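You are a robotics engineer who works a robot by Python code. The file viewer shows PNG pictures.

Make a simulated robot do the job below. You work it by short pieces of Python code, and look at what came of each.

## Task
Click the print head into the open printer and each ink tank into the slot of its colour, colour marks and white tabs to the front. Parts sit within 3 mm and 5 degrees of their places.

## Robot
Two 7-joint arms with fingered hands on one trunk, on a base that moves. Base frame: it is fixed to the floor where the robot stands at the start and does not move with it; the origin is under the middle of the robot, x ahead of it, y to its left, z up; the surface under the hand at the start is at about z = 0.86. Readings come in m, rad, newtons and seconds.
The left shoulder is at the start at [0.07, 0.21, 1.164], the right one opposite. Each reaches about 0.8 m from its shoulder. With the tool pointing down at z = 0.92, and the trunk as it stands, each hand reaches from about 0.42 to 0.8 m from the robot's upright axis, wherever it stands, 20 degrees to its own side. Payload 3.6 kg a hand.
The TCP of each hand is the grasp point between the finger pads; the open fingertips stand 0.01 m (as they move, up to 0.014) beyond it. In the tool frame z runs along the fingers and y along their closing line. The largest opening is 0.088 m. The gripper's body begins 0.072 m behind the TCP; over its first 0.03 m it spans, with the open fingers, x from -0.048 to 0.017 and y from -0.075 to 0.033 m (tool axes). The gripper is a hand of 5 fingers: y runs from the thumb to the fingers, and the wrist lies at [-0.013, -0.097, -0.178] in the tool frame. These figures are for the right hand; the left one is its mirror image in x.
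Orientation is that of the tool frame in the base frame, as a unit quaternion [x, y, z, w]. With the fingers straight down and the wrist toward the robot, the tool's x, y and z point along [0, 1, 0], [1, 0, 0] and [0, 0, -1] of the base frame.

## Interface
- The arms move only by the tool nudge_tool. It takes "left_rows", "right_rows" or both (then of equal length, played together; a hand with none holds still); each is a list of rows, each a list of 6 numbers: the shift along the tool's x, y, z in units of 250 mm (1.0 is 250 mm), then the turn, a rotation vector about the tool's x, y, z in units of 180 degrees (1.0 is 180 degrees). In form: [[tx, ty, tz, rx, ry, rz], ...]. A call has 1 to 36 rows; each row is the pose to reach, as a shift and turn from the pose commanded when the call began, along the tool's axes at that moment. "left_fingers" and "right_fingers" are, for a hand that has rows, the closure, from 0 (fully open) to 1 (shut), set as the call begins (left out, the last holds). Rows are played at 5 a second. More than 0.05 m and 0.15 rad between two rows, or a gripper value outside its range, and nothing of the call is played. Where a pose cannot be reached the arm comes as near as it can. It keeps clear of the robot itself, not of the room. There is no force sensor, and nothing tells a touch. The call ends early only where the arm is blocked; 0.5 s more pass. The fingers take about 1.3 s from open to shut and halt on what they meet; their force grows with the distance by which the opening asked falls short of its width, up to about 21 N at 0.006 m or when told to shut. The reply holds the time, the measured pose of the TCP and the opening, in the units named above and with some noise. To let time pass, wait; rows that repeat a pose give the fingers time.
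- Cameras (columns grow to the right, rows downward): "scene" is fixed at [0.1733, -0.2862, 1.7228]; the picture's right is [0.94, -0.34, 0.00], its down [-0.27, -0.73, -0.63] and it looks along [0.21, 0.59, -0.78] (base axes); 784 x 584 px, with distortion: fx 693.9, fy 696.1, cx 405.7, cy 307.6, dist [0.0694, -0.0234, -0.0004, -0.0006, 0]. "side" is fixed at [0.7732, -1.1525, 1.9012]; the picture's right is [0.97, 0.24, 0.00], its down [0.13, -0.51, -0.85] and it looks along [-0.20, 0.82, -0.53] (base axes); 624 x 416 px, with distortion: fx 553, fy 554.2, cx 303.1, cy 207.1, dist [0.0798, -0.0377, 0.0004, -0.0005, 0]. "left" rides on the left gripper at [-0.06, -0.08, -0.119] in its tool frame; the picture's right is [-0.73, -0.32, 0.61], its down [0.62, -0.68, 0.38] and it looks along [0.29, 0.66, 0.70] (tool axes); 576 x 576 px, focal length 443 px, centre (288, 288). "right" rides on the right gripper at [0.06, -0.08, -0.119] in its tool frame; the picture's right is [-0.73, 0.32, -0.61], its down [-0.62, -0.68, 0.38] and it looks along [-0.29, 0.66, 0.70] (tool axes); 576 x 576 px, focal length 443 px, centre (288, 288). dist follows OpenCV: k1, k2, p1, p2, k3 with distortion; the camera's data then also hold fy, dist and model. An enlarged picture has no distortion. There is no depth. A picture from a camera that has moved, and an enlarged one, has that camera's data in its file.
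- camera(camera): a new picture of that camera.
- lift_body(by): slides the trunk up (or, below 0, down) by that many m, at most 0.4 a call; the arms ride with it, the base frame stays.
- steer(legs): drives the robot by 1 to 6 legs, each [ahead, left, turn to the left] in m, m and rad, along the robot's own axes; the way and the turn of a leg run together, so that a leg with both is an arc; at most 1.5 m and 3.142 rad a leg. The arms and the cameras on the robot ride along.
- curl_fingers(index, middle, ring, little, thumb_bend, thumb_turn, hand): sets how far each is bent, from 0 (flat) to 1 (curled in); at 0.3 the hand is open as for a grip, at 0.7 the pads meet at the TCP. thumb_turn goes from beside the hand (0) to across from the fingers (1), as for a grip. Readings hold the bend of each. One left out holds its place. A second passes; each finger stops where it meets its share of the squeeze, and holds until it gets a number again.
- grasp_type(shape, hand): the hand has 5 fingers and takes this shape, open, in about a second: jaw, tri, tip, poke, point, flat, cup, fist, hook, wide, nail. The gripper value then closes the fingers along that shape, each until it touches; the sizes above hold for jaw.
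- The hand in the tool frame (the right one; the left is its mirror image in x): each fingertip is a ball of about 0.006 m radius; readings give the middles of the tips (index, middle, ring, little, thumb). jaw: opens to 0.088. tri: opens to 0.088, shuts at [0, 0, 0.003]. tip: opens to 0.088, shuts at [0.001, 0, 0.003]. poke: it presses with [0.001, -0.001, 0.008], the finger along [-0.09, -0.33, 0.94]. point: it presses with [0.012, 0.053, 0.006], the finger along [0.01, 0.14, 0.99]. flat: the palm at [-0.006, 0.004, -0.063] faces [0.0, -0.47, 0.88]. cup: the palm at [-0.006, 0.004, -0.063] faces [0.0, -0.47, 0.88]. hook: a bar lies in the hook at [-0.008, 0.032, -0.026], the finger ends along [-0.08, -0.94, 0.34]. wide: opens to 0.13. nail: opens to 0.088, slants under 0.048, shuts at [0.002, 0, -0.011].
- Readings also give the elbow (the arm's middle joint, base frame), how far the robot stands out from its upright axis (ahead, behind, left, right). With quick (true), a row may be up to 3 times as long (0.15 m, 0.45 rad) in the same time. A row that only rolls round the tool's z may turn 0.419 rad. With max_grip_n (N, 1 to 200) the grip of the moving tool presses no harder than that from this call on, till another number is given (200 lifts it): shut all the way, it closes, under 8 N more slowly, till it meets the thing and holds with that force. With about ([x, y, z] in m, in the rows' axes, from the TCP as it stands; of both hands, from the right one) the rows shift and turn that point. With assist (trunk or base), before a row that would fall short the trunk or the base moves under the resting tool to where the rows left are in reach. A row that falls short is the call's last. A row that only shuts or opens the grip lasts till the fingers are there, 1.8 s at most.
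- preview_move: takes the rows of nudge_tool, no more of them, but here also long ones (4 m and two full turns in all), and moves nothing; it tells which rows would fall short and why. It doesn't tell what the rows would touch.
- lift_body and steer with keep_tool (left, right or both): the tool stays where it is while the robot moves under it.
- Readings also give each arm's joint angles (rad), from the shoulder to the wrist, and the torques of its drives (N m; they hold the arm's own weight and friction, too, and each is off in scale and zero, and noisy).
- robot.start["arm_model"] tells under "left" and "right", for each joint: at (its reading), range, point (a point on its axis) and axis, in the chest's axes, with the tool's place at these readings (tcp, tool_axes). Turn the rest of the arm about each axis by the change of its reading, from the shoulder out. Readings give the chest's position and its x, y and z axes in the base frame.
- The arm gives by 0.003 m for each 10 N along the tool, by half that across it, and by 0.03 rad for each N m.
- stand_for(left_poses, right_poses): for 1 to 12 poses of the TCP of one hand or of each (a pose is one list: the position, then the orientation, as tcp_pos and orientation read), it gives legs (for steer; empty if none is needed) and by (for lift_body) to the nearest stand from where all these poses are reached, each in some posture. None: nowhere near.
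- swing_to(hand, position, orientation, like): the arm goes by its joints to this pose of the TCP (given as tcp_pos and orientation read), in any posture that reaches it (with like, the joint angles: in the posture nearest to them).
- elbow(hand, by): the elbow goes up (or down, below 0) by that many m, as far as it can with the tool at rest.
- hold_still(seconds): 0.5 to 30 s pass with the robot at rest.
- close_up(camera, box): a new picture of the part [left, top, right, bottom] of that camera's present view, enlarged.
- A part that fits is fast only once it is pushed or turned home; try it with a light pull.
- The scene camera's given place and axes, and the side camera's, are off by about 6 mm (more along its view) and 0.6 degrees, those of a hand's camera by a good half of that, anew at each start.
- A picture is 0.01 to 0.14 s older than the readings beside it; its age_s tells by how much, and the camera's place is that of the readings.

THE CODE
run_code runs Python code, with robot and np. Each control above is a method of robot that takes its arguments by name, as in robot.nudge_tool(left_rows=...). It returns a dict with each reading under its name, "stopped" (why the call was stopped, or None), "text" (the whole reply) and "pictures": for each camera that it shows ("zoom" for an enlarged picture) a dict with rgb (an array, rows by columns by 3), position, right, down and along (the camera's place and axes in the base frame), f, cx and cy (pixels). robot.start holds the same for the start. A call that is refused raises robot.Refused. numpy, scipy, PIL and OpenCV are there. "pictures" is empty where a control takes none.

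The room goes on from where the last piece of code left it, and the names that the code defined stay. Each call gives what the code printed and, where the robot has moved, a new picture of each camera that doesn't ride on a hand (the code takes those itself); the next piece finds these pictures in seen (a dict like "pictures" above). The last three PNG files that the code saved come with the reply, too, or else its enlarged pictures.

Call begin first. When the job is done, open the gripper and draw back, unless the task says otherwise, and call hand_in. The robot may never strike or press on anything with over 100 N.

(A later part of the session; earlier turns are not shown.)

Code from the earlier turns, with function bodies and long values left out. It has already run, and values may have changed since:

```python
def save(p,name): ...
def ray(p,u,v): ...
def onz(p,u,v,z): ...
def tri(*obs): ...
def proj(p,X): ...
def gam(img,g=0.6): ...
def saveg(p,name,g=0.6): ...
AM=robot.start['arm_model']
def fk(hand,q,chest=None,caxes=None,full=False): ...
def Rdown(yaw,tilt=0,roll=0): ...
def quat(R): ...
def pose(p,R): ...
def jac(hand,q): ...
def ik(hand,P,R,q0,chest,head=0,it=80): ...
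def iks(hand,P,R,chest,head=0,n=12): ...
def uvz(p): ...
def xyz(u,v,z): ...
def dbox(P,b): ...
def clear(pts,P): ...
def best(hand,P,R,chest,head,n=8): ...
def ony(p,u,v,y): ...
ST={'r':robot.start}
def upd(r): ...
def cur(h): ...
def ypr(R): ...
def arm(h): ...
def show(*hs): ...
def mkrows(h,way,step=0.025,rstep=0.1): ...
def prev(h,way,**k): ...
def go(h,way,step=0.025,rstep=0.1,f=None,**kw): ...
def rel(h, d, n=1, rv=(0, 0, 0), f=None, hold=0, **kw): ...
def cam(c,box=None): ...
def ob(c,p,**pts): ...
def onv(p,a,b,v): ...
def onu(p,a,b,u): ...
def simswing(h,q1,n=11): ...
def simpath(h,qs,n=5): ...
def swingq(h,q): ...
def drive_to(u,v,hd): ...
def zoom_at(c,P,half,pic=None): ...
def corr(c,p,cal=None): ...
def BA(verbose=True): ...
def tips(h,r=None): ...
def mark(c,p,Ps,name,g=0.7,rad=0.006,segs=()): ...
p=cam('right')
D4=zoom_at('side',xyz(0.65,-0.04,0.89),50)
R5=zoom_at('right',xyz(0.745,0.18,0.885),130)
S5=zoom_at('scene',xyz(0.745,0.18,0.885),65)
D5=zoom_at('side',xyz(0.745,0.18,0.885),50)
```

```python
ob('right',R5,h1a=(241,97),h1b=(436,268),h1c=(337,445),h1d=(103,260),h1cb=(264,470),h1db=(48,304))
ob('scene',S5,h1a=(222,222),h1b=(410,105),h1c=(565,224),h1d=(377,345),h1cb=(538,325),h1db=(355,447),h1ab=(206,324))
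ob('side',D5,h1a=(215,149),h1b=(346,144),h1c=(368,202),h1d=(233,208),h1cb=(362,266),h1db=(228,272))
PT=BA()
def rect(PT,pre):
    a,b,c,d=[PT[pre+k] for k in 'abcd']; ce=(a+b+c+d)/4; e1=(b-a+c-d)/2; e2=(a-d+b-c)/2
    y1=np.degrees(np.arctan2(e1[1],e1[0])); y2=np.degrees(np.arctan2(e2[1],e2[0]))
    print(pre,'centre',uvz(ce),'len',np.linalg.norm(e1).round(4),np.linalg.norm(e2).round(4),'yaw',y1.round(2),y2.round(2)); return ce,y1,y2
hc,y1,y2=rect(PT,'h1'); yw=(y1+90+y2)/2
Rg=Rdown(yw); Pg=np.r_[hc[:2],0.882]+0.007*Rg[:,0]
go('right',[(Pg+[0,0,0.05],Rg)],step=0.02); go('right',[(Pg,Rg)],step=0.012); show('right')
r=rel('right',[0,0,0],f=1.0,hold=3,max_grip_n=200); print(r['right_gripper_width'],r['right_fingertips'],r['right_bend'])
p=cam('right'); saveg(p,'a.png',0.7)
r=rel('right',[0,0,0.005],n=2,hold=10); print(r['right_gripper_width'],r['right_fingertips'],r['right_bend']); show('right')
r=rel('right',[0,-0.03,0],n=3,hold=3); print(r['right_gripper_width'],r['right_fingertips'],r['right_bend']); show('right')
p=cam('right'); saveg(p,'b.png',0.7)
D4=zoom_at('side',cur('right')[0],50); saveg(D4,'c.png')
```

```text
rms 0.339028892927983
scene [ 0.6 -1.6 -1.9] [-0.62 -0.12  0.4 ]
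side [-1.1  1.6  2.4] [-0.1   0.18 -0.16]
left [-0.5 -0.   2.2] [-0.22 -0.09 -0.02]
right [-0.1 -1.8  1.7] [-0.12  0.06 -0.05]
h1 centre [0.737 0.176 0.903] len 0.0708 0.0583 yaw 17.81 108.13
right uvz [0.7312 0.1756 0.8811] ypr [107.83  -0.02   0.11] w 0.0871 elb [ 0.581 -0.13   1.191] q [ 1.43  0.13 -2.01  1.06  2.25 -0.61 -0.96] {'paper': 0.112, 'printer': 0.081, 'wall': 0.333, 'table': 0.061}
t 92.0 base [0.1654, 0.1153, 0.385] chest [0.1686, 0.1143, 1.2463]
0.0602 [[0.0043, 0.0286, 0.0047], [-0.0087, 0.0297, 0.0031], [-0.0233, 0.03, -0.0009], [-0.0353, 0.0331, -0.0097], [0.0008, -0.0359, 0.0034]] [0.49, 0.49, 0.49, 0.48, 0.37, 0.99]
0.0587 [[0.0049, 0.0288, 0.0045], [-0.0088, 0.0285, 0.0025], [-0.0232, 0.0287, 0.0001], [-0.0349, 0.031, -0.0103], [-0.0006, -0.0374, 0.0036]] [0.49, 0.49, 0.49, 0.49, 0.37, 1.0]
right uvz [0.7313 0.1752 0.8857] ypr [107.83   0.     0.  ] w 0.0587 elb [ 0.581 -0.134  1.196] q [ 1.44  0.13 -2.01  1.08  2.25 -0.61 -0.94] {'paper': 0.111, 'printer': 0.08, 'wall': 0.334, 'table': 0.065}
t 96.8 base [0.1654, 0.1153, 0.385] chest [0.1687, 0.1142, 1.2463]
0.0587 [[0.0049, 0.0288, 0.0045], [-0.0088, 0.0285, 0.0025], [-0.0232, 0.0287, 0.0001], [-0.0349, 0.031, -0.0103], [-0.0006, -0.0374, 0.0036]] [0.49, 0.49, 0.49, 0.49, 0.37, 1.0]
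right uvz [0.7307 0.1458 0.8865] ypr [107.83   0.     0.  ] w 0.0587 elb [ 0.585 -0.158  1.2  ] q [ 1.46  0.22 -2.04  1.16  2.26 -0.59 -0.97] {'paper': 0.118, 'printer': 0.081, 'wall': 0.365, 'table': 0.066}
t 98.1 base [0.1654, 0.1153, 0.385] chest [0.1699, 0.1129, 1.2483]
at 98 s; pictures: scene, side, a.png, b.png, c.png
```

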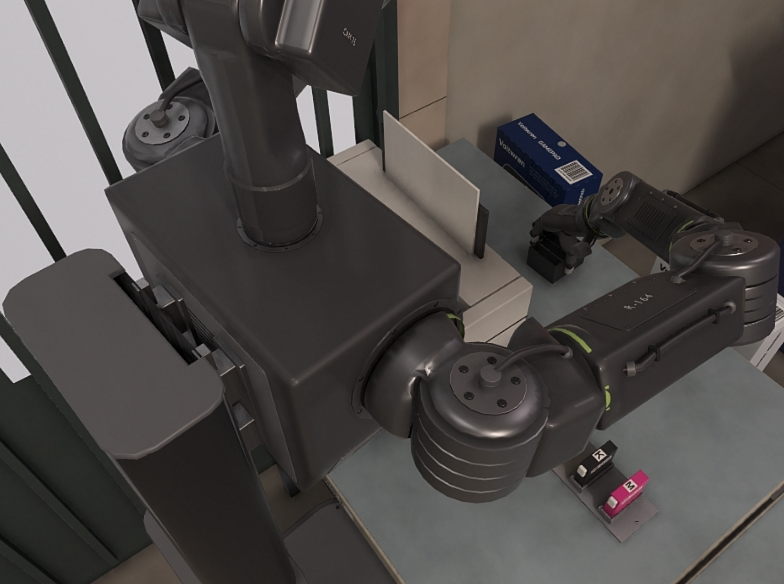

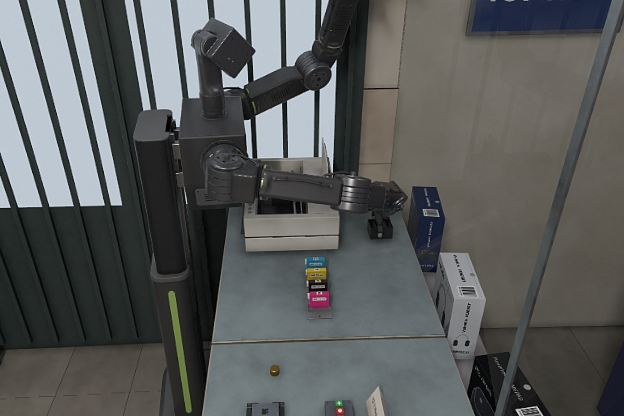

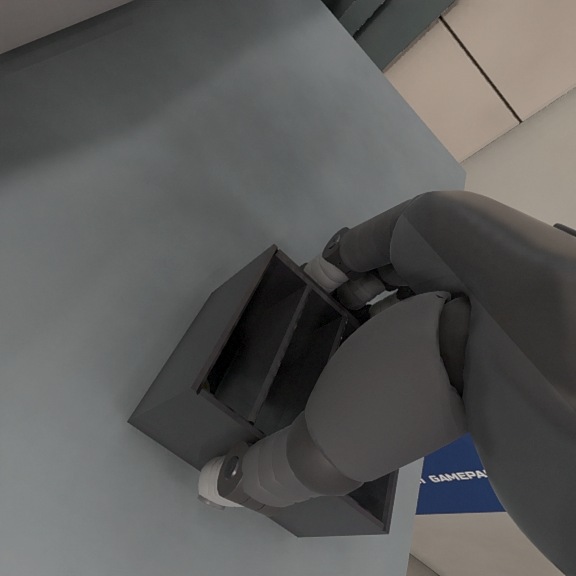

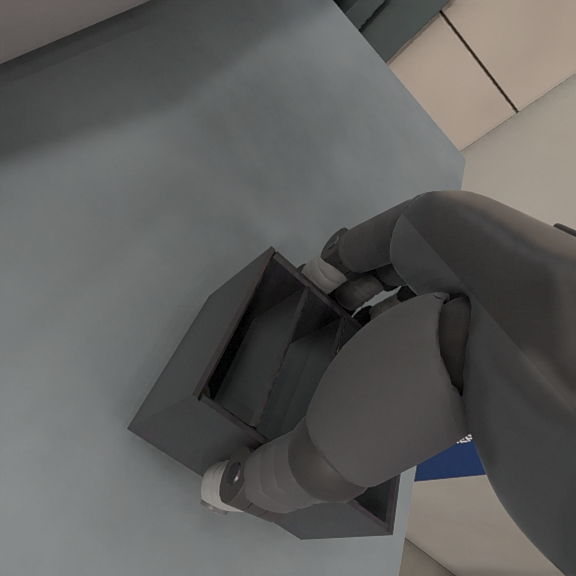

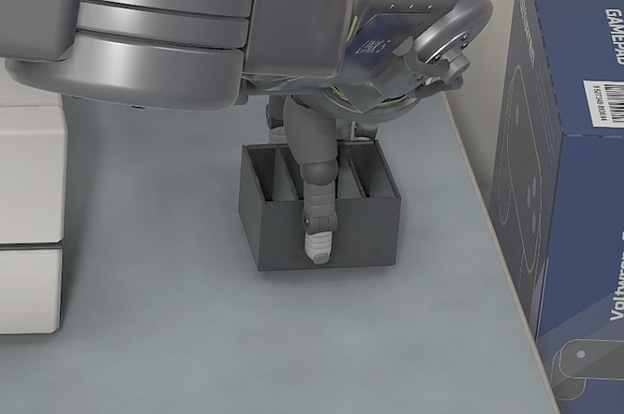

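```python
def held(h,w0,tol=0.006):
    w=ST['r'][h+'_gripper_width']; print('  w',w,np.array(ST['r'][h+'_fingertips'])[:,1:].ravel()); return abs(w-w0)<tol
for P,yw_ in [(xyz(0.73,0.08,0.891),108),(xyz(0.71,0.0,0.891),120),(xyz(0.67,-0.04,0.891),150),(xyz(0.65,-0.04,0.891),178)]:
    go('right',[(P,Rdown(yw_))],step=0.012,rstep=0.07)
    if not held('right',0.058): print('LOST'); break
show('right')
p=cam('right'); saveg(p,'b.png',0.7)
D4=zoom_at('side',cur('right')[0],50); saveg(D4,'c.png')
```

```text
w 0.0589 [ 0.0288  0.0045  0.0285  0.0025  0.0294  0.0002  0.031  -0.0103 -0.0368  0.0039]
  w 0.0572 [ 0.0288  0.0045  0.0285  0.0025  0.0287 -0.0009  0.031  -0.0103 -0.0374  0.0034]
  w 0.0569 [ 0.0288  0.0045  0.0285  0.0025  0.0293  0.0011  0.031  -0.0103 -0.0374  0.0034]
  w 0.0573 [ 0.0279  0.0033  0.0285  0.0025  0.0281  0.0004  0.031  -0.0103 -0.0368  0.0027]
right uvz [ 0.6494 -0.0386  0.8903] ypr [177.89   0.     0.16] w 0.0573 elb [ 0.567 -0.247  1.209] q [ 1.48  0.52 -2.01  1.35  2.22 -1.34 -2.1 ] {'paper': 0.179, 'printer': 0.1, 'wall': 0.506, 'table': 0.071}
t 106.6 base [0.1654, 0.1153, 0.385] chest [0.1695, 0.1133, 1.2475]
at 107 s; pictures: scene, side, b.png, c.png
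```

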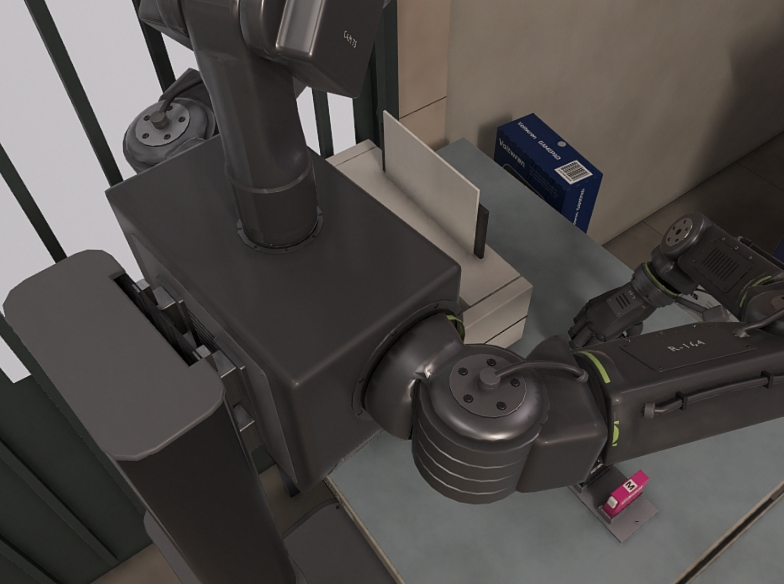

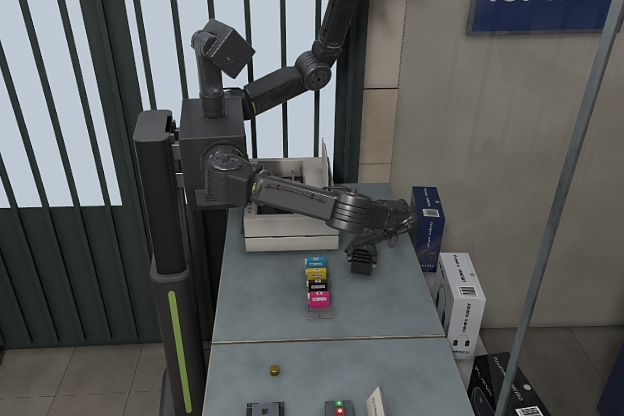

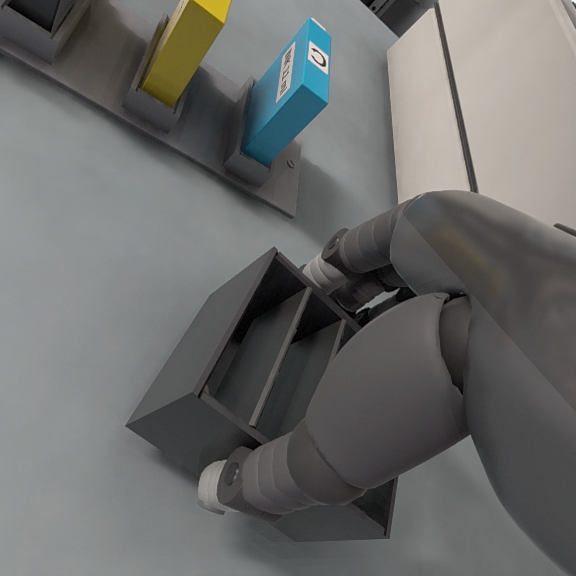

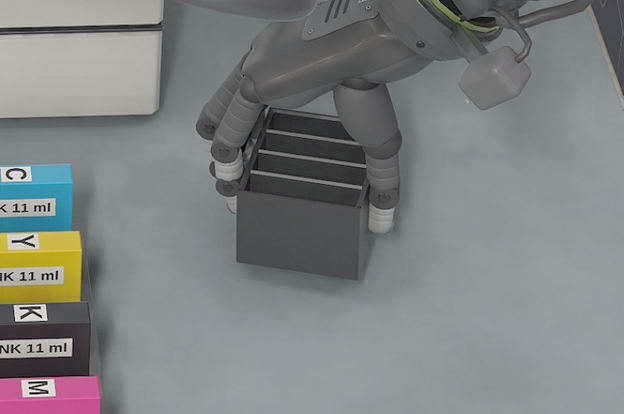

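```python
rel('right',[0,0,-0.009],n=4,hold=1); show('right')
rel('right',[0,0,0],f=0.0,hold=3); show('right')
rel('right',[0,0,0.09],n=6); show('right')
R6=cam('right'); saveg(R6,'a.png',0.7)
go('right',[(xyz(0.66,-0.10,1.1),Rdown(140))]); show('right')
R7=zoom_at('right',xyz(0.65,-0.04,0.885),110); saveg(R7,'b.png',0.7)
go('right',[(xyz(0.64,-0.25,1.2),Rdown(70))]); show('right')
D7=zoom_at('side',xyz(0.65,-0.04,0.885),50); saveg(D7,'c.png')
```

```text
right uvz [ 0.6493 -0.0403  0.8828] ypr [177.89  -0.08   0.08] w 0.0571 elb [ 0.569 -0.247  1.206] q [ 1.48  0.51 -2.04  1.34  2.24 -1.32 -2.12] {'paper': 0.178, 'printer': 0.099, 'wall': 0.506, 'table': 0.061}
t 107.7 base [0.1654, 0.1153, 0.385] chest [0.1686, 0.1141, 1.2455]
right uvz [ 0.6491 -0.0398  0.8815] ypr [177.89   0.     0.16] w 0.0788 elb [ 0.569 -0.247  1.206] q [ 1.48  0.5  -2.04  1.34  2.24 -1.32 -2.12] {'paper': 0.177, 'printer': 0.099, 'wall': 0.505, 'table': 0.061}
t 113.4 base [0.1654, 0.1153, 0.385] chest [0.1685, 0.1141, 1.2454]
right uvz [ 0.6485 -0.0387  0.9717] ypr [177.89   0.     0.16] w 0.0788 elb [ 0.562 -0.262  1.266] q [ 1.68  0.56 -2.05  1.49  2.33 -1.4  -2.04] {'paper': 0.179, 'printer': 0.117, 'wall': 0.507, 'table': 0.152}
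t 115.6 base [0.1654, 0.1153, 0.385] chest [0.1697, 0.1126, 1.2508]
right uvz [ 0.6598 -0.1016  1.1004] ypr [140.16  -0.21  -0.1 ] w 0.0788 elb [ 0.493 -0.355  1.325] q [ 2.    0.91 -2.08  1.68  2.48 -1.31 -1.53] {'paper': 0.261, 'printer': 0.25, 'wall': 0.591, 'table': 0.278}
t 118.9 base [0.1654, 0.1153, 0.385] chest [0.1677, 0.1128, 1.249]
right uvz [ 0.641  -0.2508  1.1999] ypr [69.96  0.01 -0.58] w 0.0788 elb [ 0.338 -0.449  1.273] q [ 2.44  1.53 -2.03  1.95  1.99 -1.33 -0.38] {'paper': 0.346, 'printer': 0.271, 'wall': 0.593, 'table': 0.322}
t 124.3 base [0.1654, 0.1153, 0.385] chest [0.1689, 0.1112, 1.2523]
at 125 s; pictures: scene, side, a.png, b.png, c.png
```

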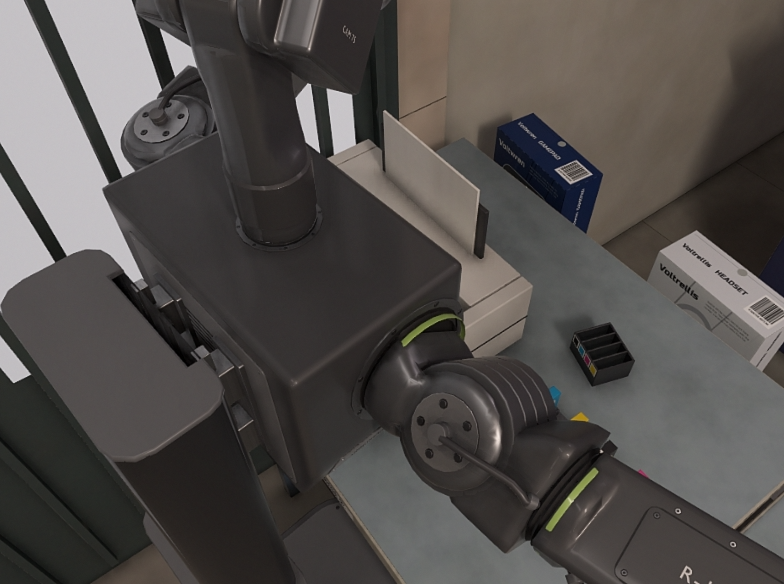

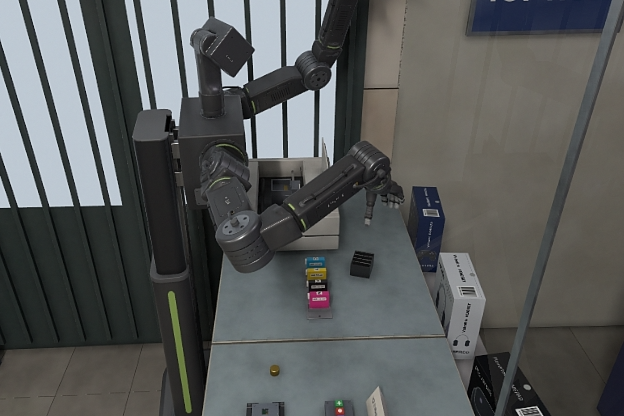

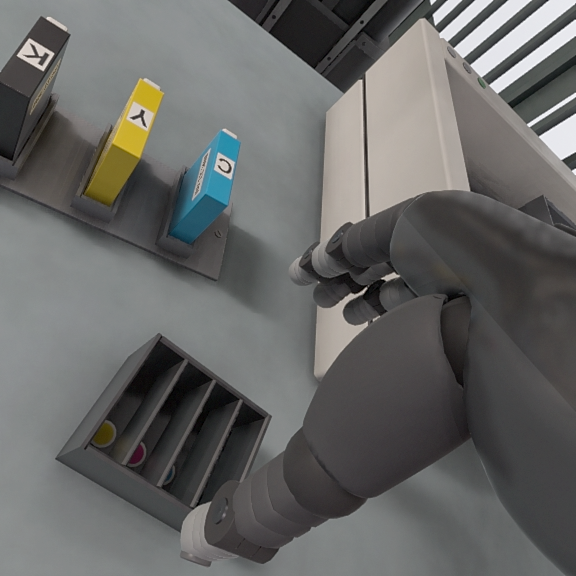

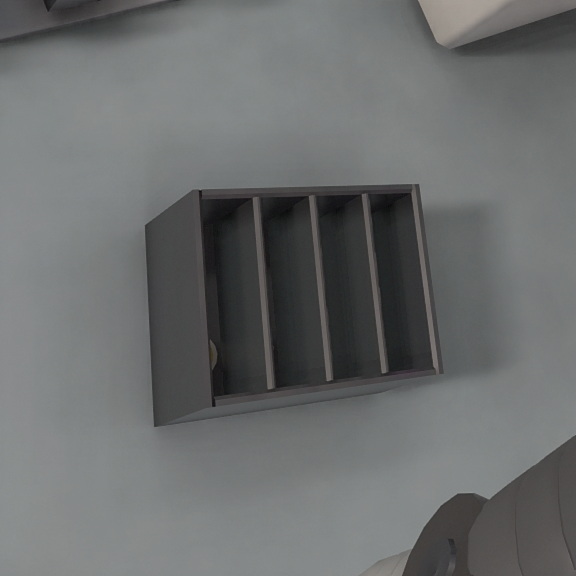

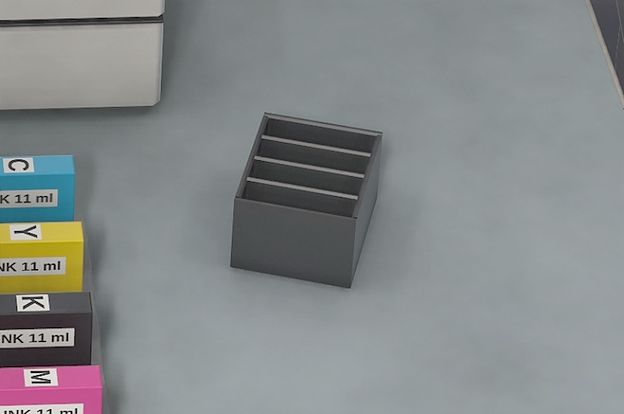

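```python
def iksw(hand,P,R,ch,hd):
    # postures on the elbow-out branch, sweep of swivel
    out=[]; lo,hi=np.array(AM[hand]['range']).T
    for q0 in ([0.8,0.5,-0.5,1.5,0.6,-1.0,0.5],[1.2,1.0,-1.3,1.7,1.2,-0.9,0.8],[1.6,0.7,-1.8,1.7,1.5,-0.9,1.0],[0.9,1.6,-1.2,2.1,1.4,-0.8,0.8]):
        q,e,pts=ik(hand,P,R,q0,ch,hd,it=50)
        if e<1e-3:
            c=clear(pts,np.array(P)); mg=np.min(np.minimum(q-lo,hi-q)); out.append((round(float(mg),2),float(min(c.values())),q.round(2),uvz(pts[3]).round(2)))
    out.sort(key=lambda a:-(min(a[0],0.4)+5*min(a[1],0.06))); return out
for bu,bv,hd,dz in [(-0.03,-0.11,0,0.09),(-0.03,-0.16,10,0.09),(-0.03,-0.2,17,0.09),(-0.04,-0.2,5,0.09),(-0.03,-0.2,17,0.15)]:
    ch=xyz(bu,bv,1.163+dz); print(bu,bv,hd,dz)
    for name,P,R in [('head',xyz(0.65,-0.035,0.885),Rdown(-2)),('M17',xyz(0.51,-0.2,0.91),Rdown(17)),('M-73',xyz(0.51,-0.2,0.91),Rdown(-73)),('C17',xyz(0.51,-0.05,0.91),Rdown(17)),('c17',xyz(0.42,0.284,0.99),Rdown(17)),('c17h',xyz(0.42,0.284,1.08),Rdown(17)),('c-73',xyz(0.42,0.284,1.03),Rdown(-73))]:
        o=iksw('left',P,R,ch,np.radians(hd)); print('   ',name,len(o),*(o[0] if o else []))
```

```text
-0.03 -0.11 0 0.09
    head 4 0.65 0.02 [ 1.09  0.79 -1.43  1.32  0.86 -0.76  0.75] [0.36 0.2  1.15]
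    M17 4 0.17 0.088 [ 1.5   0.39 -2.02  1.69  0.76 -1.24  1.91] [0.4  0.07 1.22]
    M-73 4 0.58 0.074 [ 1.14  0.61 -1.44  1.43  1.6  -0.84 -0.61] [0.37 0.14 1.15]
    C17 4 0.26 0.058 [ 1.51  0.87 -2.07  1.99  0.58 -1.15  1.82] [0.37 0.22 1.23]
    c17 4 0.35 0.038 [ 0.97  2.06 -1.52  2.16  0.97 -0.48  0.85] [0.09 0.37 1.32]
    c17h 4 0.3 0.078 [ 1.15  2.17 -1.34  2.21  1.38 -0.75  0.51] [0.05 0.37 1.32]
    c-73 3 0.1 0.067 [ 1.06  1.81 -1.34  1.59  2.36 -1.31 -1.68] [0.15 0.37 1.28]
-0.03 -0.16 10 0.09
    head 4 0.69 0.02 [ 1.13  0.6  -1.43  1.13  0.99 -0.72  0.5 ] [0.32 0.16 1.14]
    M17 4 0.25 0.088 [ 1.5   0.3  -2.02  1.65  0.75 -1.17  1.81] [0.37 0.07 1.22]
    M-73 4 0.5 0.075 [ 1.15  0.47 -1.44  1.31  1.67 -0.91 -0.78] [0.34 0.12 1.14]
    C17 4 0.36 0.058 [ 1.51  0.77 -2.04  1.9   0.61 -1.05  1.68] [0.32 0.2  1.23]
    c17 4 0.53 0.038 [ 1.01  1.83 -1.42  1.98  1.21 -0.56  0.52] [0.06 0.35 1.28]
    c17h 4 0.49 0.101 [ 1.2   1.9  -1.28  2.03  1.44 -0.84  0.36] [0.04 0.34 1.29]
    c-73 1 0.04 0.067 [-0.59  1.75  0.24  1.33  2.47 -1.37 -1.82] [0.16 0.33 1.29]
-0.03 -0.2 17 0.09
    head 4 0.49 0.02 [ 0.9   0.34 -0.78  0.95  0.75 -0.92  0.03] [0.28 0.09 1.09]
    M17 4 0.31 0.088 [ 1.5   0.26 -2.02  1.62  0.75 -1.1   1.73] [0.34 0.06 1.22]
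    M-73 4 0.43 0.078 [ 1.16  0.37 -1.43  1.21  1.72 -0.98 -0.92] [0.31 0.09 1.14]
    C17 4 0.45 0.058 [ 1.5   0.71 -2.02  1.82  0.64 -0.96  1.56] [0.29 0.19 1.22]
    c17 4 0.53 0.038 [-0.51  1.34  0.42  1.81  1.24 -0.88  0.19] [0.03 0.31 1.19]
    c17h 4 0.51 0.128 [ 1.23  1.69 -1.25  1.85  1.48 -0.91  0.21] [0.03 0.32 1.27]
    c-73 0
-0.04 -0.2 5 0.09
    head 4 0.74 0.02 [ 1.1   0.8  -1.41  1.18  1.07 -0.67  0.42] [0.32 0.14 1.15]
    M17 4 0.26 0.088 [ 1.51  0.54 -2.04  1.78  0.69 -1.16  1.82] [0.37 0.07 1.23]
    M-73 4 0.5 0.079 [ 1.11  0.69 -1.4   1.42  1.71 -0.91 -0.83] [0.33 0.11 1.15]
    C17 4 0.43 0.058 [ 1.51  1.01 -2.06  1.96  0.57 -0.99  1.62] [0.3  0.19 1.23]
    c17 4 0.62 0.038 [ 0.96  1.94 -1.46  1.85  1.52 -0.43  0.22] [0.06 0.29 1.3 ]
    c17h 4 0.54 0.128 [ 1.16  2.02 -1.33  1.89  1.63 -0.76  0.12] [0.03 0.29 1.3 ]
    c-73 4 0.0 0.067 [-0.38  1.85 -0.26  1.14  2.74 -1.41 -2.09] [0.18 0.27 1.32]
-0.03 -0.2 17 0.15
    head 4 0.65 0.02 [ 0.89  0.24 -0.79  0.7   0.79 -0.74 -0.1 ] [0.29 0.06 1.14]
    M17 4 0.37 0.088 [ 1.35  0.22 -2.03  1.48  0.63 -1.04  1.75] [0.33 0.05 1.24]
    M-73 4 0.5 0.088 [ 1.07  0.3  -1.45  1.05  1.74 -0.92 -1.06] [0.3  0.07 1.17]
    C17 4 0.52 0.058 [ 1.35  0.65 -2.02  1.69  0.52 -0.9   1.62] [0.29 0.17 1.25]
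    c17 4 0.7 0.038 [-0.46  1.49  0.05  1.74  1.23 -0.56  0.31] [0.05 0.31 1.28]
    c17h 4 0.68 0.128 [ 1.11  1.67 -1.33  1.84  1.4  -0.72  0.26] [0.04 0.32 1.32]
    c-73 4 0.0 0.067 [ 1.64  1.19 -2.12  1.    2.5  -1.41 -2.  ] [0.18 0.28 1.31]
at 125 s; pictures: none, as the robot has not moved
```

```python
ob('right',R7,h2d=(195,189),h2a=(418,184),h2b=(443,373),h2c=(212,407),h2cb=(154,426),h2db=(146,225))
ob('side',D7,h2a=(265,113),h2b=(383,132),h2c=(357,219),h2d=(234,197),h2cb=(350,288),h2db=(231,266))
ob('right',R6,Cb=(226,207),Yb=(141,162),Yc=(112,145),Cc=(202,192))
r=drive_to(-0.035,0.03,ST['r']['robot x, y, heading'][2])
if not r['stopped']: r=drive_to(-0.035,-0.15,0.05)
show()
S8=zoom_at('scene',xyz(0.65,-0.035,0.885),65); saveg(S8,'a.png',0.7)
```

```text
[[-0.2288127101941552, -0.011772962366326328, 0]] took 5.500000000000014 base uv [-0.0344  0.027   0.385 ]
[[0, 0, -0.335], [0.04265071542890002, -0.1718251070270785, 0]] took 3.5 base uv [-0.0395 -0.1476  0.05  ]
left uvz [ 0.6204 -0.1346  1.6994] ypr [-43.33 -86.61   3.82] w 0.0883 elb [0.379 0.016 1.343] q [ 1.79  0.2  -0.38  1.23  0.06 -0.81  0.31] {'paper': 0.232, 'printer': 0.248, 'wall': 0.412, 'table': 0.35}
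right uvz [ 0.2861 -0.591   1.1993] ypr [50.85  0.14 -0.29] w 0.0788 elb [-0.064 -0.676  1.274] q [ 2.43  1.53 -2.03  1.95  1.99 -1.33 -0.38] {'paper': 0.712, 'printer': 0.539, 'wall': 0.82, 'table': 0.376}
t 133.3 base [0.0054, -0.1527, 0.05] chest [0.0123, -0.1564, 1.2505]
at 134 s; pictures: scene, side, a.png
```

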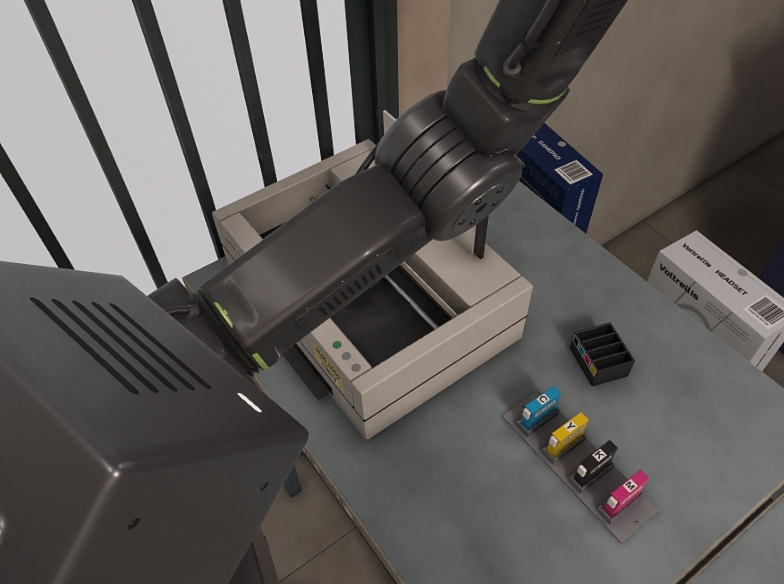

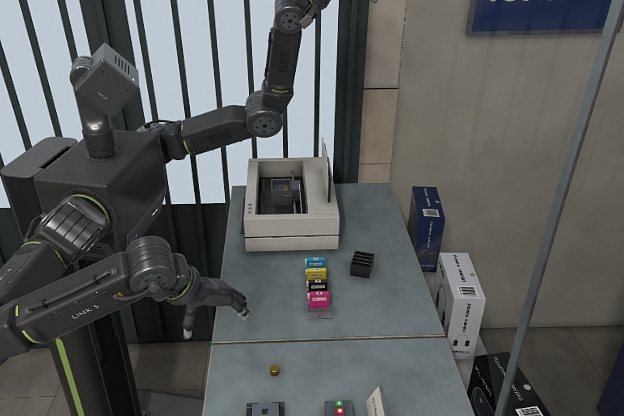

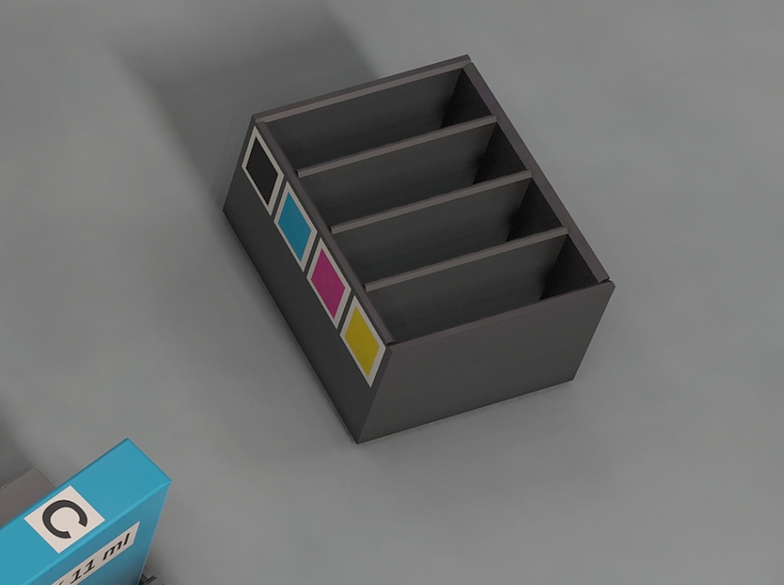

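```python
ob('scene',S8,h2a=(253,114),h2b=(468,54),h2c=(615,284),h2d=(391,349),h2cb=(573,379),h2db=(358,444),h2ab=(222,210))
r=ST['r']; ch=np.array(r['chest position']); hd=r['robot x, y, heading'][2]
for o in iksw('left',xyz(0.50,0.03,1.2),Rdown(10),ch,hd): print(o)
qw=iksw('left',xyz(0.50,0.03,1.2),Rdown(10),ch,hd)[0][2]
qi=[1.7,0.7,-1.05,1.65,0.7,-1.0,0.7]
simpath('left',[qi,qw])
```

```text
(0.02, 0.155, array([ 2.15,  1.3 , -1.79,  2.1 ,  1.36, -1.4 ,  0.94]), array([0.24, 0.29, 1.31]))
(0.01, 0.155, array([ 2.12,  1.3 , -1.76,  2.1 ,  1.36, -1.41,  0.93]), array([0.25, 0.29, 1.3 ]))
(0.0, 0.155, array([ 2.1 ,  1.3 , -1.73,  2.1 ,  1.36, -1.41,  0.93]), array([0.25, 0.29, 1.3 ]))
(0.0, 0.155, array([ 2.1 ,  1.3 , -1.73,  2.1 ,  1.36, -1.41,  0.93]), array([0.25, 0.29, 1.3 ]))
0.25 tcp [ 0.62 -0.15  1.66] wr [ 0.44 -0.08  1.59] el [0.38 0.04 1.33] {'paper': 0.209, 'printer': 0.242, 'wall': 0.401, 'table': 0.348}
0.5 tcp [ 0.62 -0.17  1.6 ] wr [ 0.44 -0.08  1.56] el [0.38 0.08 1.32] {'paper': 0.191, 'printer': 0.236, 'wall': 0.367, 'table': 0.347}
0.75 tcp [ 0.63 -0.18  1.52] wr [ 0.45 -0.08  1.52] el [0.37 0.11 1.31] {'paper': 0.18, 'printer': 0.23, 'wall': 0.333, 'table': 0.344}
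1.0 tcp [ 0.64 -0.17  1.42] wr [ 0.46 -0.08  1.46] el [0.37 0.15 1.3 ] {'paper': 0.176, 'printer': 0.224, 'wall': 0.3, 'table': 0.341}

0.25 tcp [ 0.62 -0.13  1.38] wr [ 0.45 -0.05  1.45] el [0.34 0.19 1.31] {'paper': 0.205, 'printer': 0.236, 'wall': 0.259, 'table': 0.347}
0.5 tcp [ 0.59 -0.07  1.32] wr [ 0.44 -0.02  1.43] el [0.31 0.22 1.32] {'paper': 0.232, 'printer': 0.244, 'wall': 0.22, 'table': 0.349}
0.75 tcp [ 0.56 -0.01  1.26] wr [0.42 0.02 1.41] el [0.28 0.26 1.32] {'paper': 0.196, 'printer': 0.249, 'wall': 0.186, 'table': 0.35}
1.0 tcp [0.5  0.03 1.2 ] wr [0.41 0.05 1.38] el [0.24 0.29 1.31] {'paper': 0.153, 'printer': 0.247, 'wall': 0.156, 'table': 0.35}
at 134 s; pictures: none, as the robot has not moved
```

```python
r=swingq('left',qi)
r=swingq('left',[2.0,1.2,-1.7,2.0,1.25,-1.2,0.9])
r=upd(robot.lift_body(by=0.03))
prev('left',[(xyz(0.46,0.08,1.2),Rdown(17)),(xyz(0.40,0.25,1.12),Rdown(17))])
show()
```

```text
left uvz [ 0.6363 -0.1726  1.4223] ypr [-16.67 -50.04   6.11] w 0.0883 elb [0.353 0.164 1.33 ] q [ 1.85  0.74 -1.27  1.66  0.72 -0.93  0.84] {'paper': 0.206, 'printer': 0.243, 'wall': 0.284, 'table': 0.351}
t 138.2 base [0.0054, -0.1527, 0.05] chest [0.0122, -0.1535, 1.2537]
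left uvz [ 0.5527 -0.0081  1.2067] ypr [ 4.01 -8.22 -1.57] w 0.0884 elb [0.275 0.272 1.302] q [ 1.94  1.2  -1.62  2.    1.24 -1.23  0.89] {'paper': 0.154, 'printer': 0.237, 'wall': 0.174, 'table': 0.346}
t 140.0 base [0.0054, -0.1527, 0.05] chest [0.0122, -0.1546, 1.25]
preview 14 left hand would fall short: row 7, 8, 9, 10, 11, 12, 13, 14 (row 7: joint 3, 6 at its end (1 is at the shoulder); short by 0.023 m and 0.0 rad; another posture of the arm reaches the last pose; with assist the robot looks for a place from which the rows are in reach)
left fingertips at the last pose, as now bent (base frame): [[0.357, 0.366, 1.117], [0.354, 0.38, 1.116], [0.35, 0.393, 1.119], [0.344, 0.405, 1.135], [0.261, 0.342, 1.118]]
left uvz [ 0.5528 -0.0089  1.2371] ypr [ 4.02 -8.14 -1.65] w 0.0884 elb [0.273 0.274 1.33 ] q [ 1.94  1.2  -1.61  2.    1.24 -1.24  0.89] {'paper': 0.179, 'printer': 0.267, 'wall': 0.174, 'table': 0.376}
right uvz [ 0.286  -0.5881  1.231 ] ypr [50.85  0.25 -0.33] w 0.0788 elb [-0.062 -0.676  1.303] q [ 2.48  1.53 -2.08  1.95  1.99 -1.33 -0.38] {'paper': 0.714, 'printer': 0.55, 'wall': 0.817, 'table': 0.408}
t 141.5 base [0.0054, -0.1527, 0.05] chest [0.0116, -0.1531, 1.2808]
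at 142 s; pictures: scene, side
```

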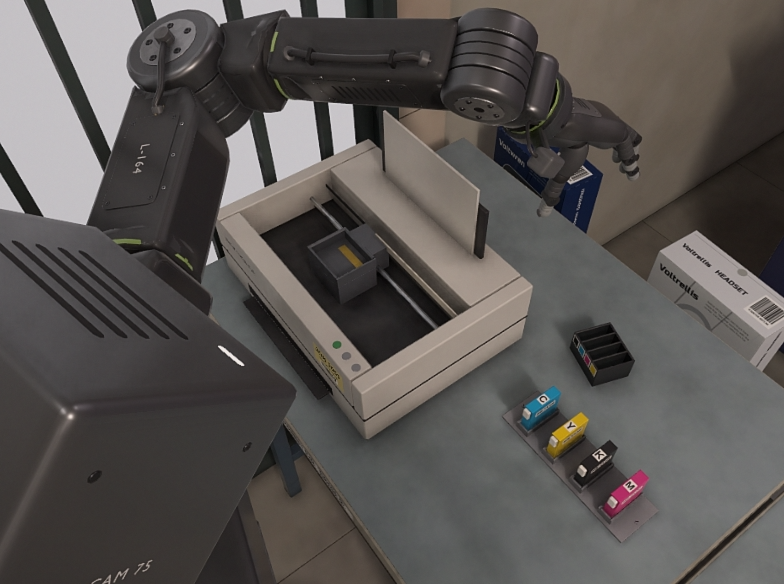

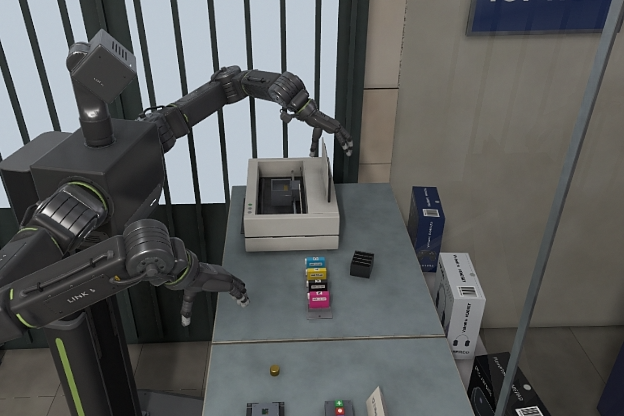

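```python
r=upd(robot.lift_body(by=0.04))
go('left',[(xyz(0.50,0.0,1.09),Rdown(17))]); show('left')
r=upd(robot.elbow(hand='left',by=-0.08)); show('left')
prev('left',[(xyz(0.42,0.08,1.09),Rdown(17)),(xyz(0.40,0.27,1.09),Rdown(17))])
L9=cam('left'); save(L9,'a.png')
```

```text
left uvz [ 0.4977 -0.0016  1.0906] ypr [16.99  0.05 -0.32] w 0.0884 elb [0.278 0.273 1.323] q [ 1.65  1.22 -1.83  2.21  0.83 -1.23  1.41] {'paper': 0.127, 'printer': 0.151, 'wall': 0.173, 'table': 0.271}
t 148.1 base [0.0054, -0.1527, 0.05] chest [0.011, -0.1554, 1.3187]
left uvz [ 0.4979 -0.0013  1.0908] ypr [16.99  0.05 -0.32] w 0.0884 elb [0.27  0.275 1.255] q [ 0.99  1.19 -1.08  2.21  0.76 -1.41  1.24] {'paper': 0.126, 'printer': 0.15, 'wall': 0.173, 'table': 0.271}
t 149.9 base [0.0054, -0.1527, 0.05] chest [0.0108, -0.1547, 1.3201]
preview 13 every row is in reach
left fingertips at the last pose, as now bent (base frame): [[0.353, 0.385, 1.089], [0.35, 0.398, 1.088], [0.346, 0.412, 1.091], [0.34, 0.423, 1.107], [0.257, 0.36, 1.09]]
at 151 s; pictures: scene, side, a.png
```

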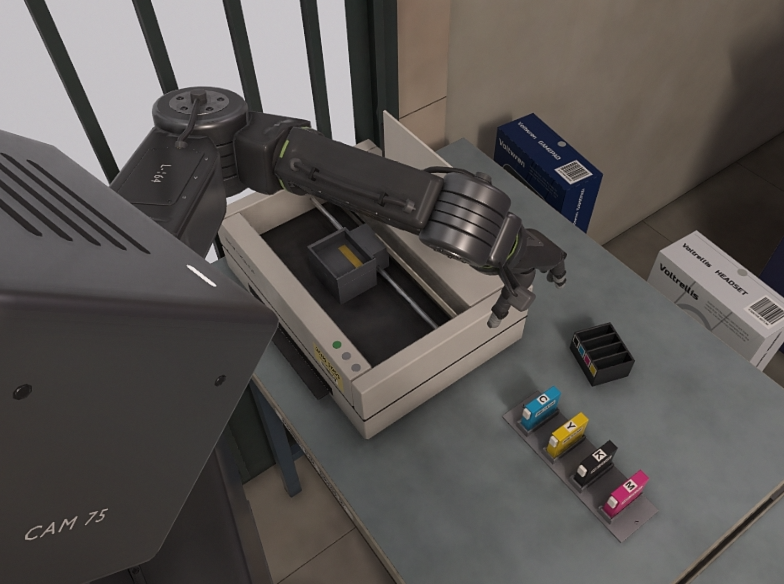

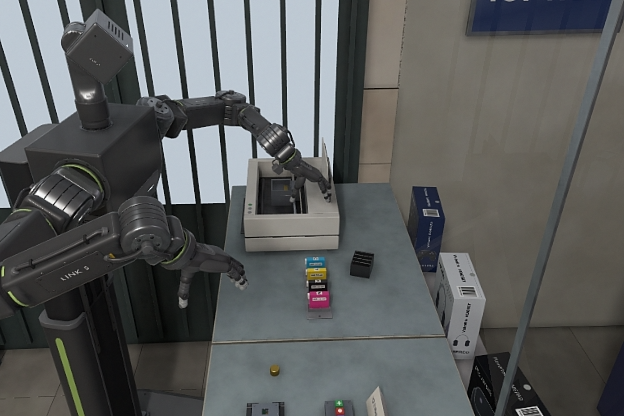

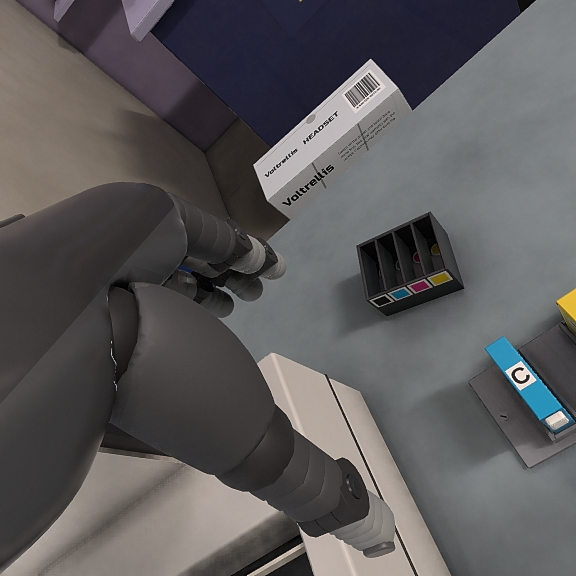

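```python
L9h=zoom_at('left',xyz(0.65,-0.035,0.885),75,L9); saveg(L9h,'a.png',0.7)
go('left',[(xyz(0.42,0.08,1.09),Rdown(17)),(xyz(0.385,0.20,1.08),Rdown(17))]); show('left')
go('left',[(xyz(0.38,0.30,1.07),Rdown(17))]); show('left')
L10=cam('left'); saveg(L10,'b.png',0.7)
L10z=zoom_at('left',xyz(0.42,0.284,0.97),140,L10); saveg(L10z,'c.png',0.7)
```

```text
left uvz [0.3857 0.199  1.0816] ypr [16.99  0.16  0.02] w 0.0884 elb [0.07  0.33  1.416] q [ 0.8   2.07 -1.31  2.38  0.81 -0.58  1.12] {'paper': 0.166, 'printer': 0.131, 'wall': 0.115, 'table': 0.261}
t 157.7 base [0.0054, -0.1527, 0.05] chest [0.0108, -0.1536, 1.3234]
left uvz [0.3817 0.2991 1.0693] ypr [16.83 -0.02  0.16] w 0.0884 elb [0.081 0.316 1.456] q [ 0.53  2.18 -1.33  2.1   1.05 -0.14  0.84] {'paper': 0.17, 'printer': 0.119, 'wall': 0.132, 'table': 0.249}
t 159.6 base [0.0054, -0.1527, 0.05] chest [0.0109, -0.1533, 1.3234]
at 161 s; pictures: scene, side, a.png, b.png, c.png
```

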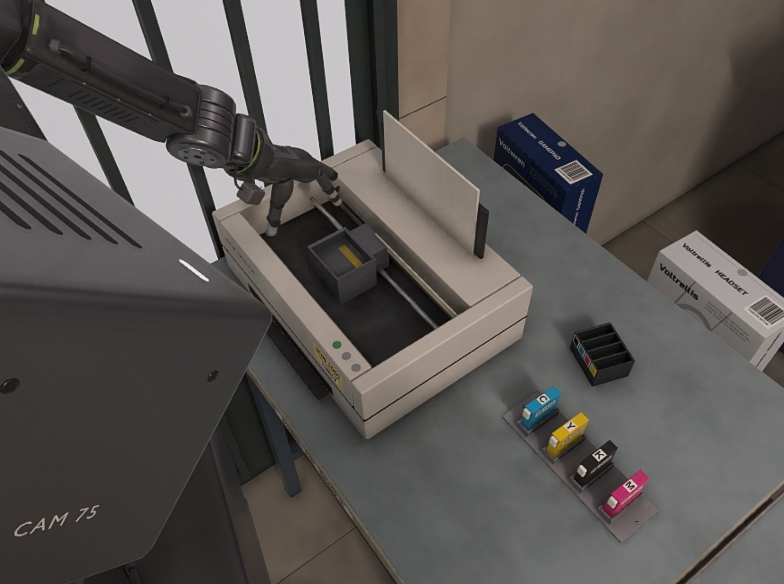

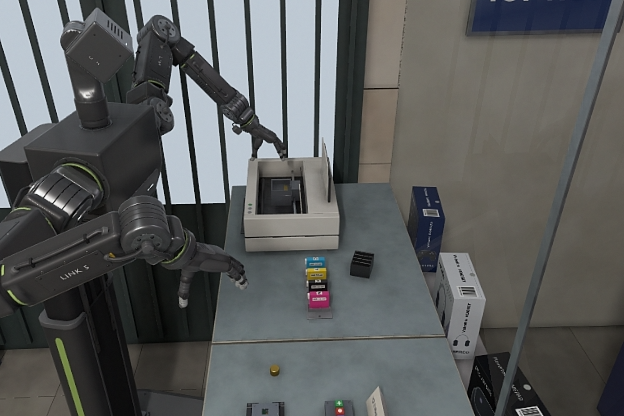

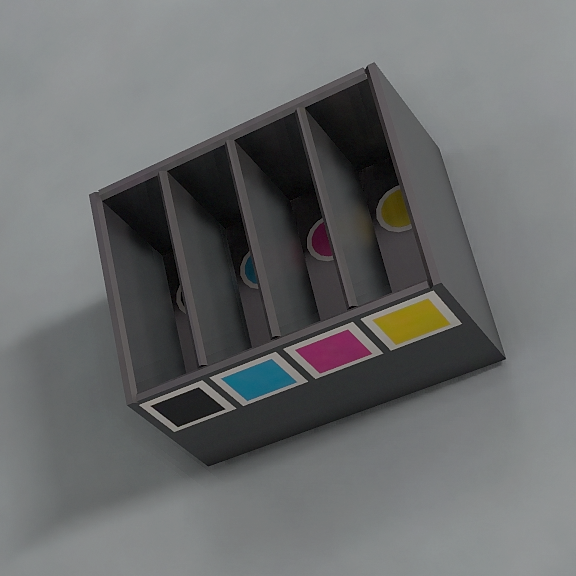

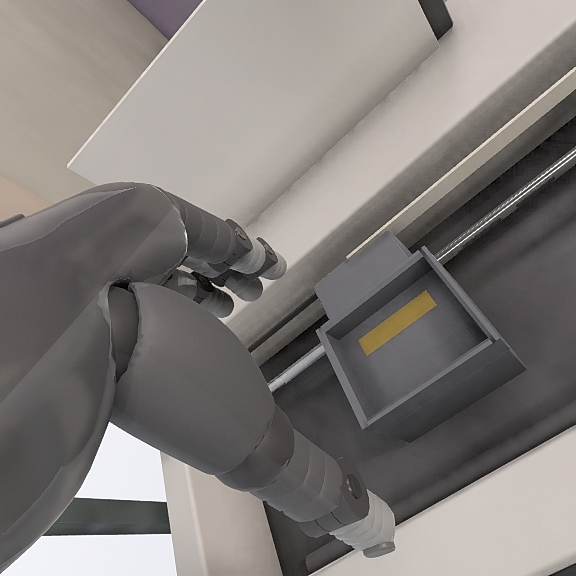

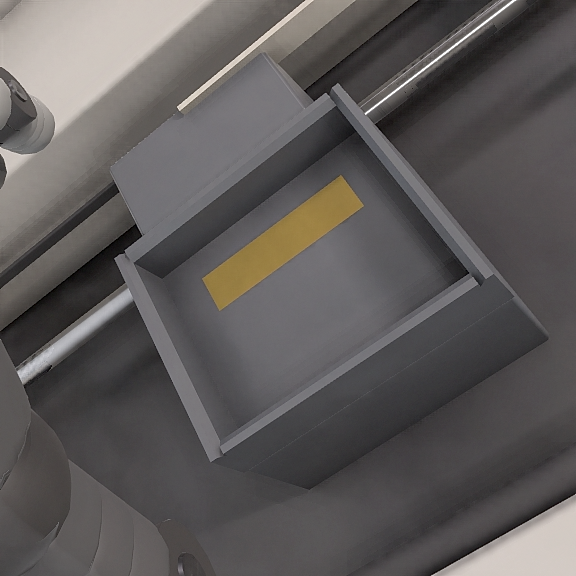

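```python
ob('left',L9h,h2b=(90,194),h2c=(374,63),h2d=(440,283),h2a=(128,404),h2db=(506,358),h2ab=(208,465))
ob('left',L10z,ca=(212,461),cb=(114,258),cc=(338,84),cd=(493,274),cdb=(548,338),g1=(219,310),g2=(202,279),g3=(341,175),g4=(364,205),cab=(308,489))
go('left',[(xyz(0.41,0.30,1.025),Rdown(17))],step=0.015); show('left')
L11=zoom_at('left',xyz(0.42,0.284,0.97),190); saveg(L11,'a.png',0.7)
go('left',[(xyz(0.41,0.27,1.08),Rdown(-25))],step=0.015); show('left')
L12=zoom_at('left',xyz(0.42,0.284,0.97),150); saveg(L12,'b.png',0.7)
S12=zoom_at('scene',xyz(0.42,0.284,0.97),65); saveg(S12,'c.png',0.7)
```

```text
left uvz [0.4089 0.3009 1.0251] ypr [16.99 -0.2  -0.28] w 0.0884 elb [0.098 0.333 1.405] q [ 0.65  1.99 -1.41  1.98  0.94 -0.21  0.89] {'paper': 0.141, 'printer': 0.075, 'wall': 0.112, 'table': 0.205}
t 164.8 base [0.0054, -0.1527, 0.05] chest [0.0111, -0.1531, 1.3234]
left uvz [0.4104 0.2698 1.0793] ypr [-24.91   0.1    0.06] w 0.0884 elb [0.211 0.252 1.502] q [-0.28  2.32 -0.93  1.84  0.78  0.65  0.84] {'paper': 0.125, 'printer': 0.129, 'wall': 0.112, 'table': 0.259}
t 168.7 base [0.0054, -0.1527, 0.05] chest [0.0115, -0.1533, 1.3209]
at 171 s; pictures: scene, side, a.png, b.png, c.png
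```

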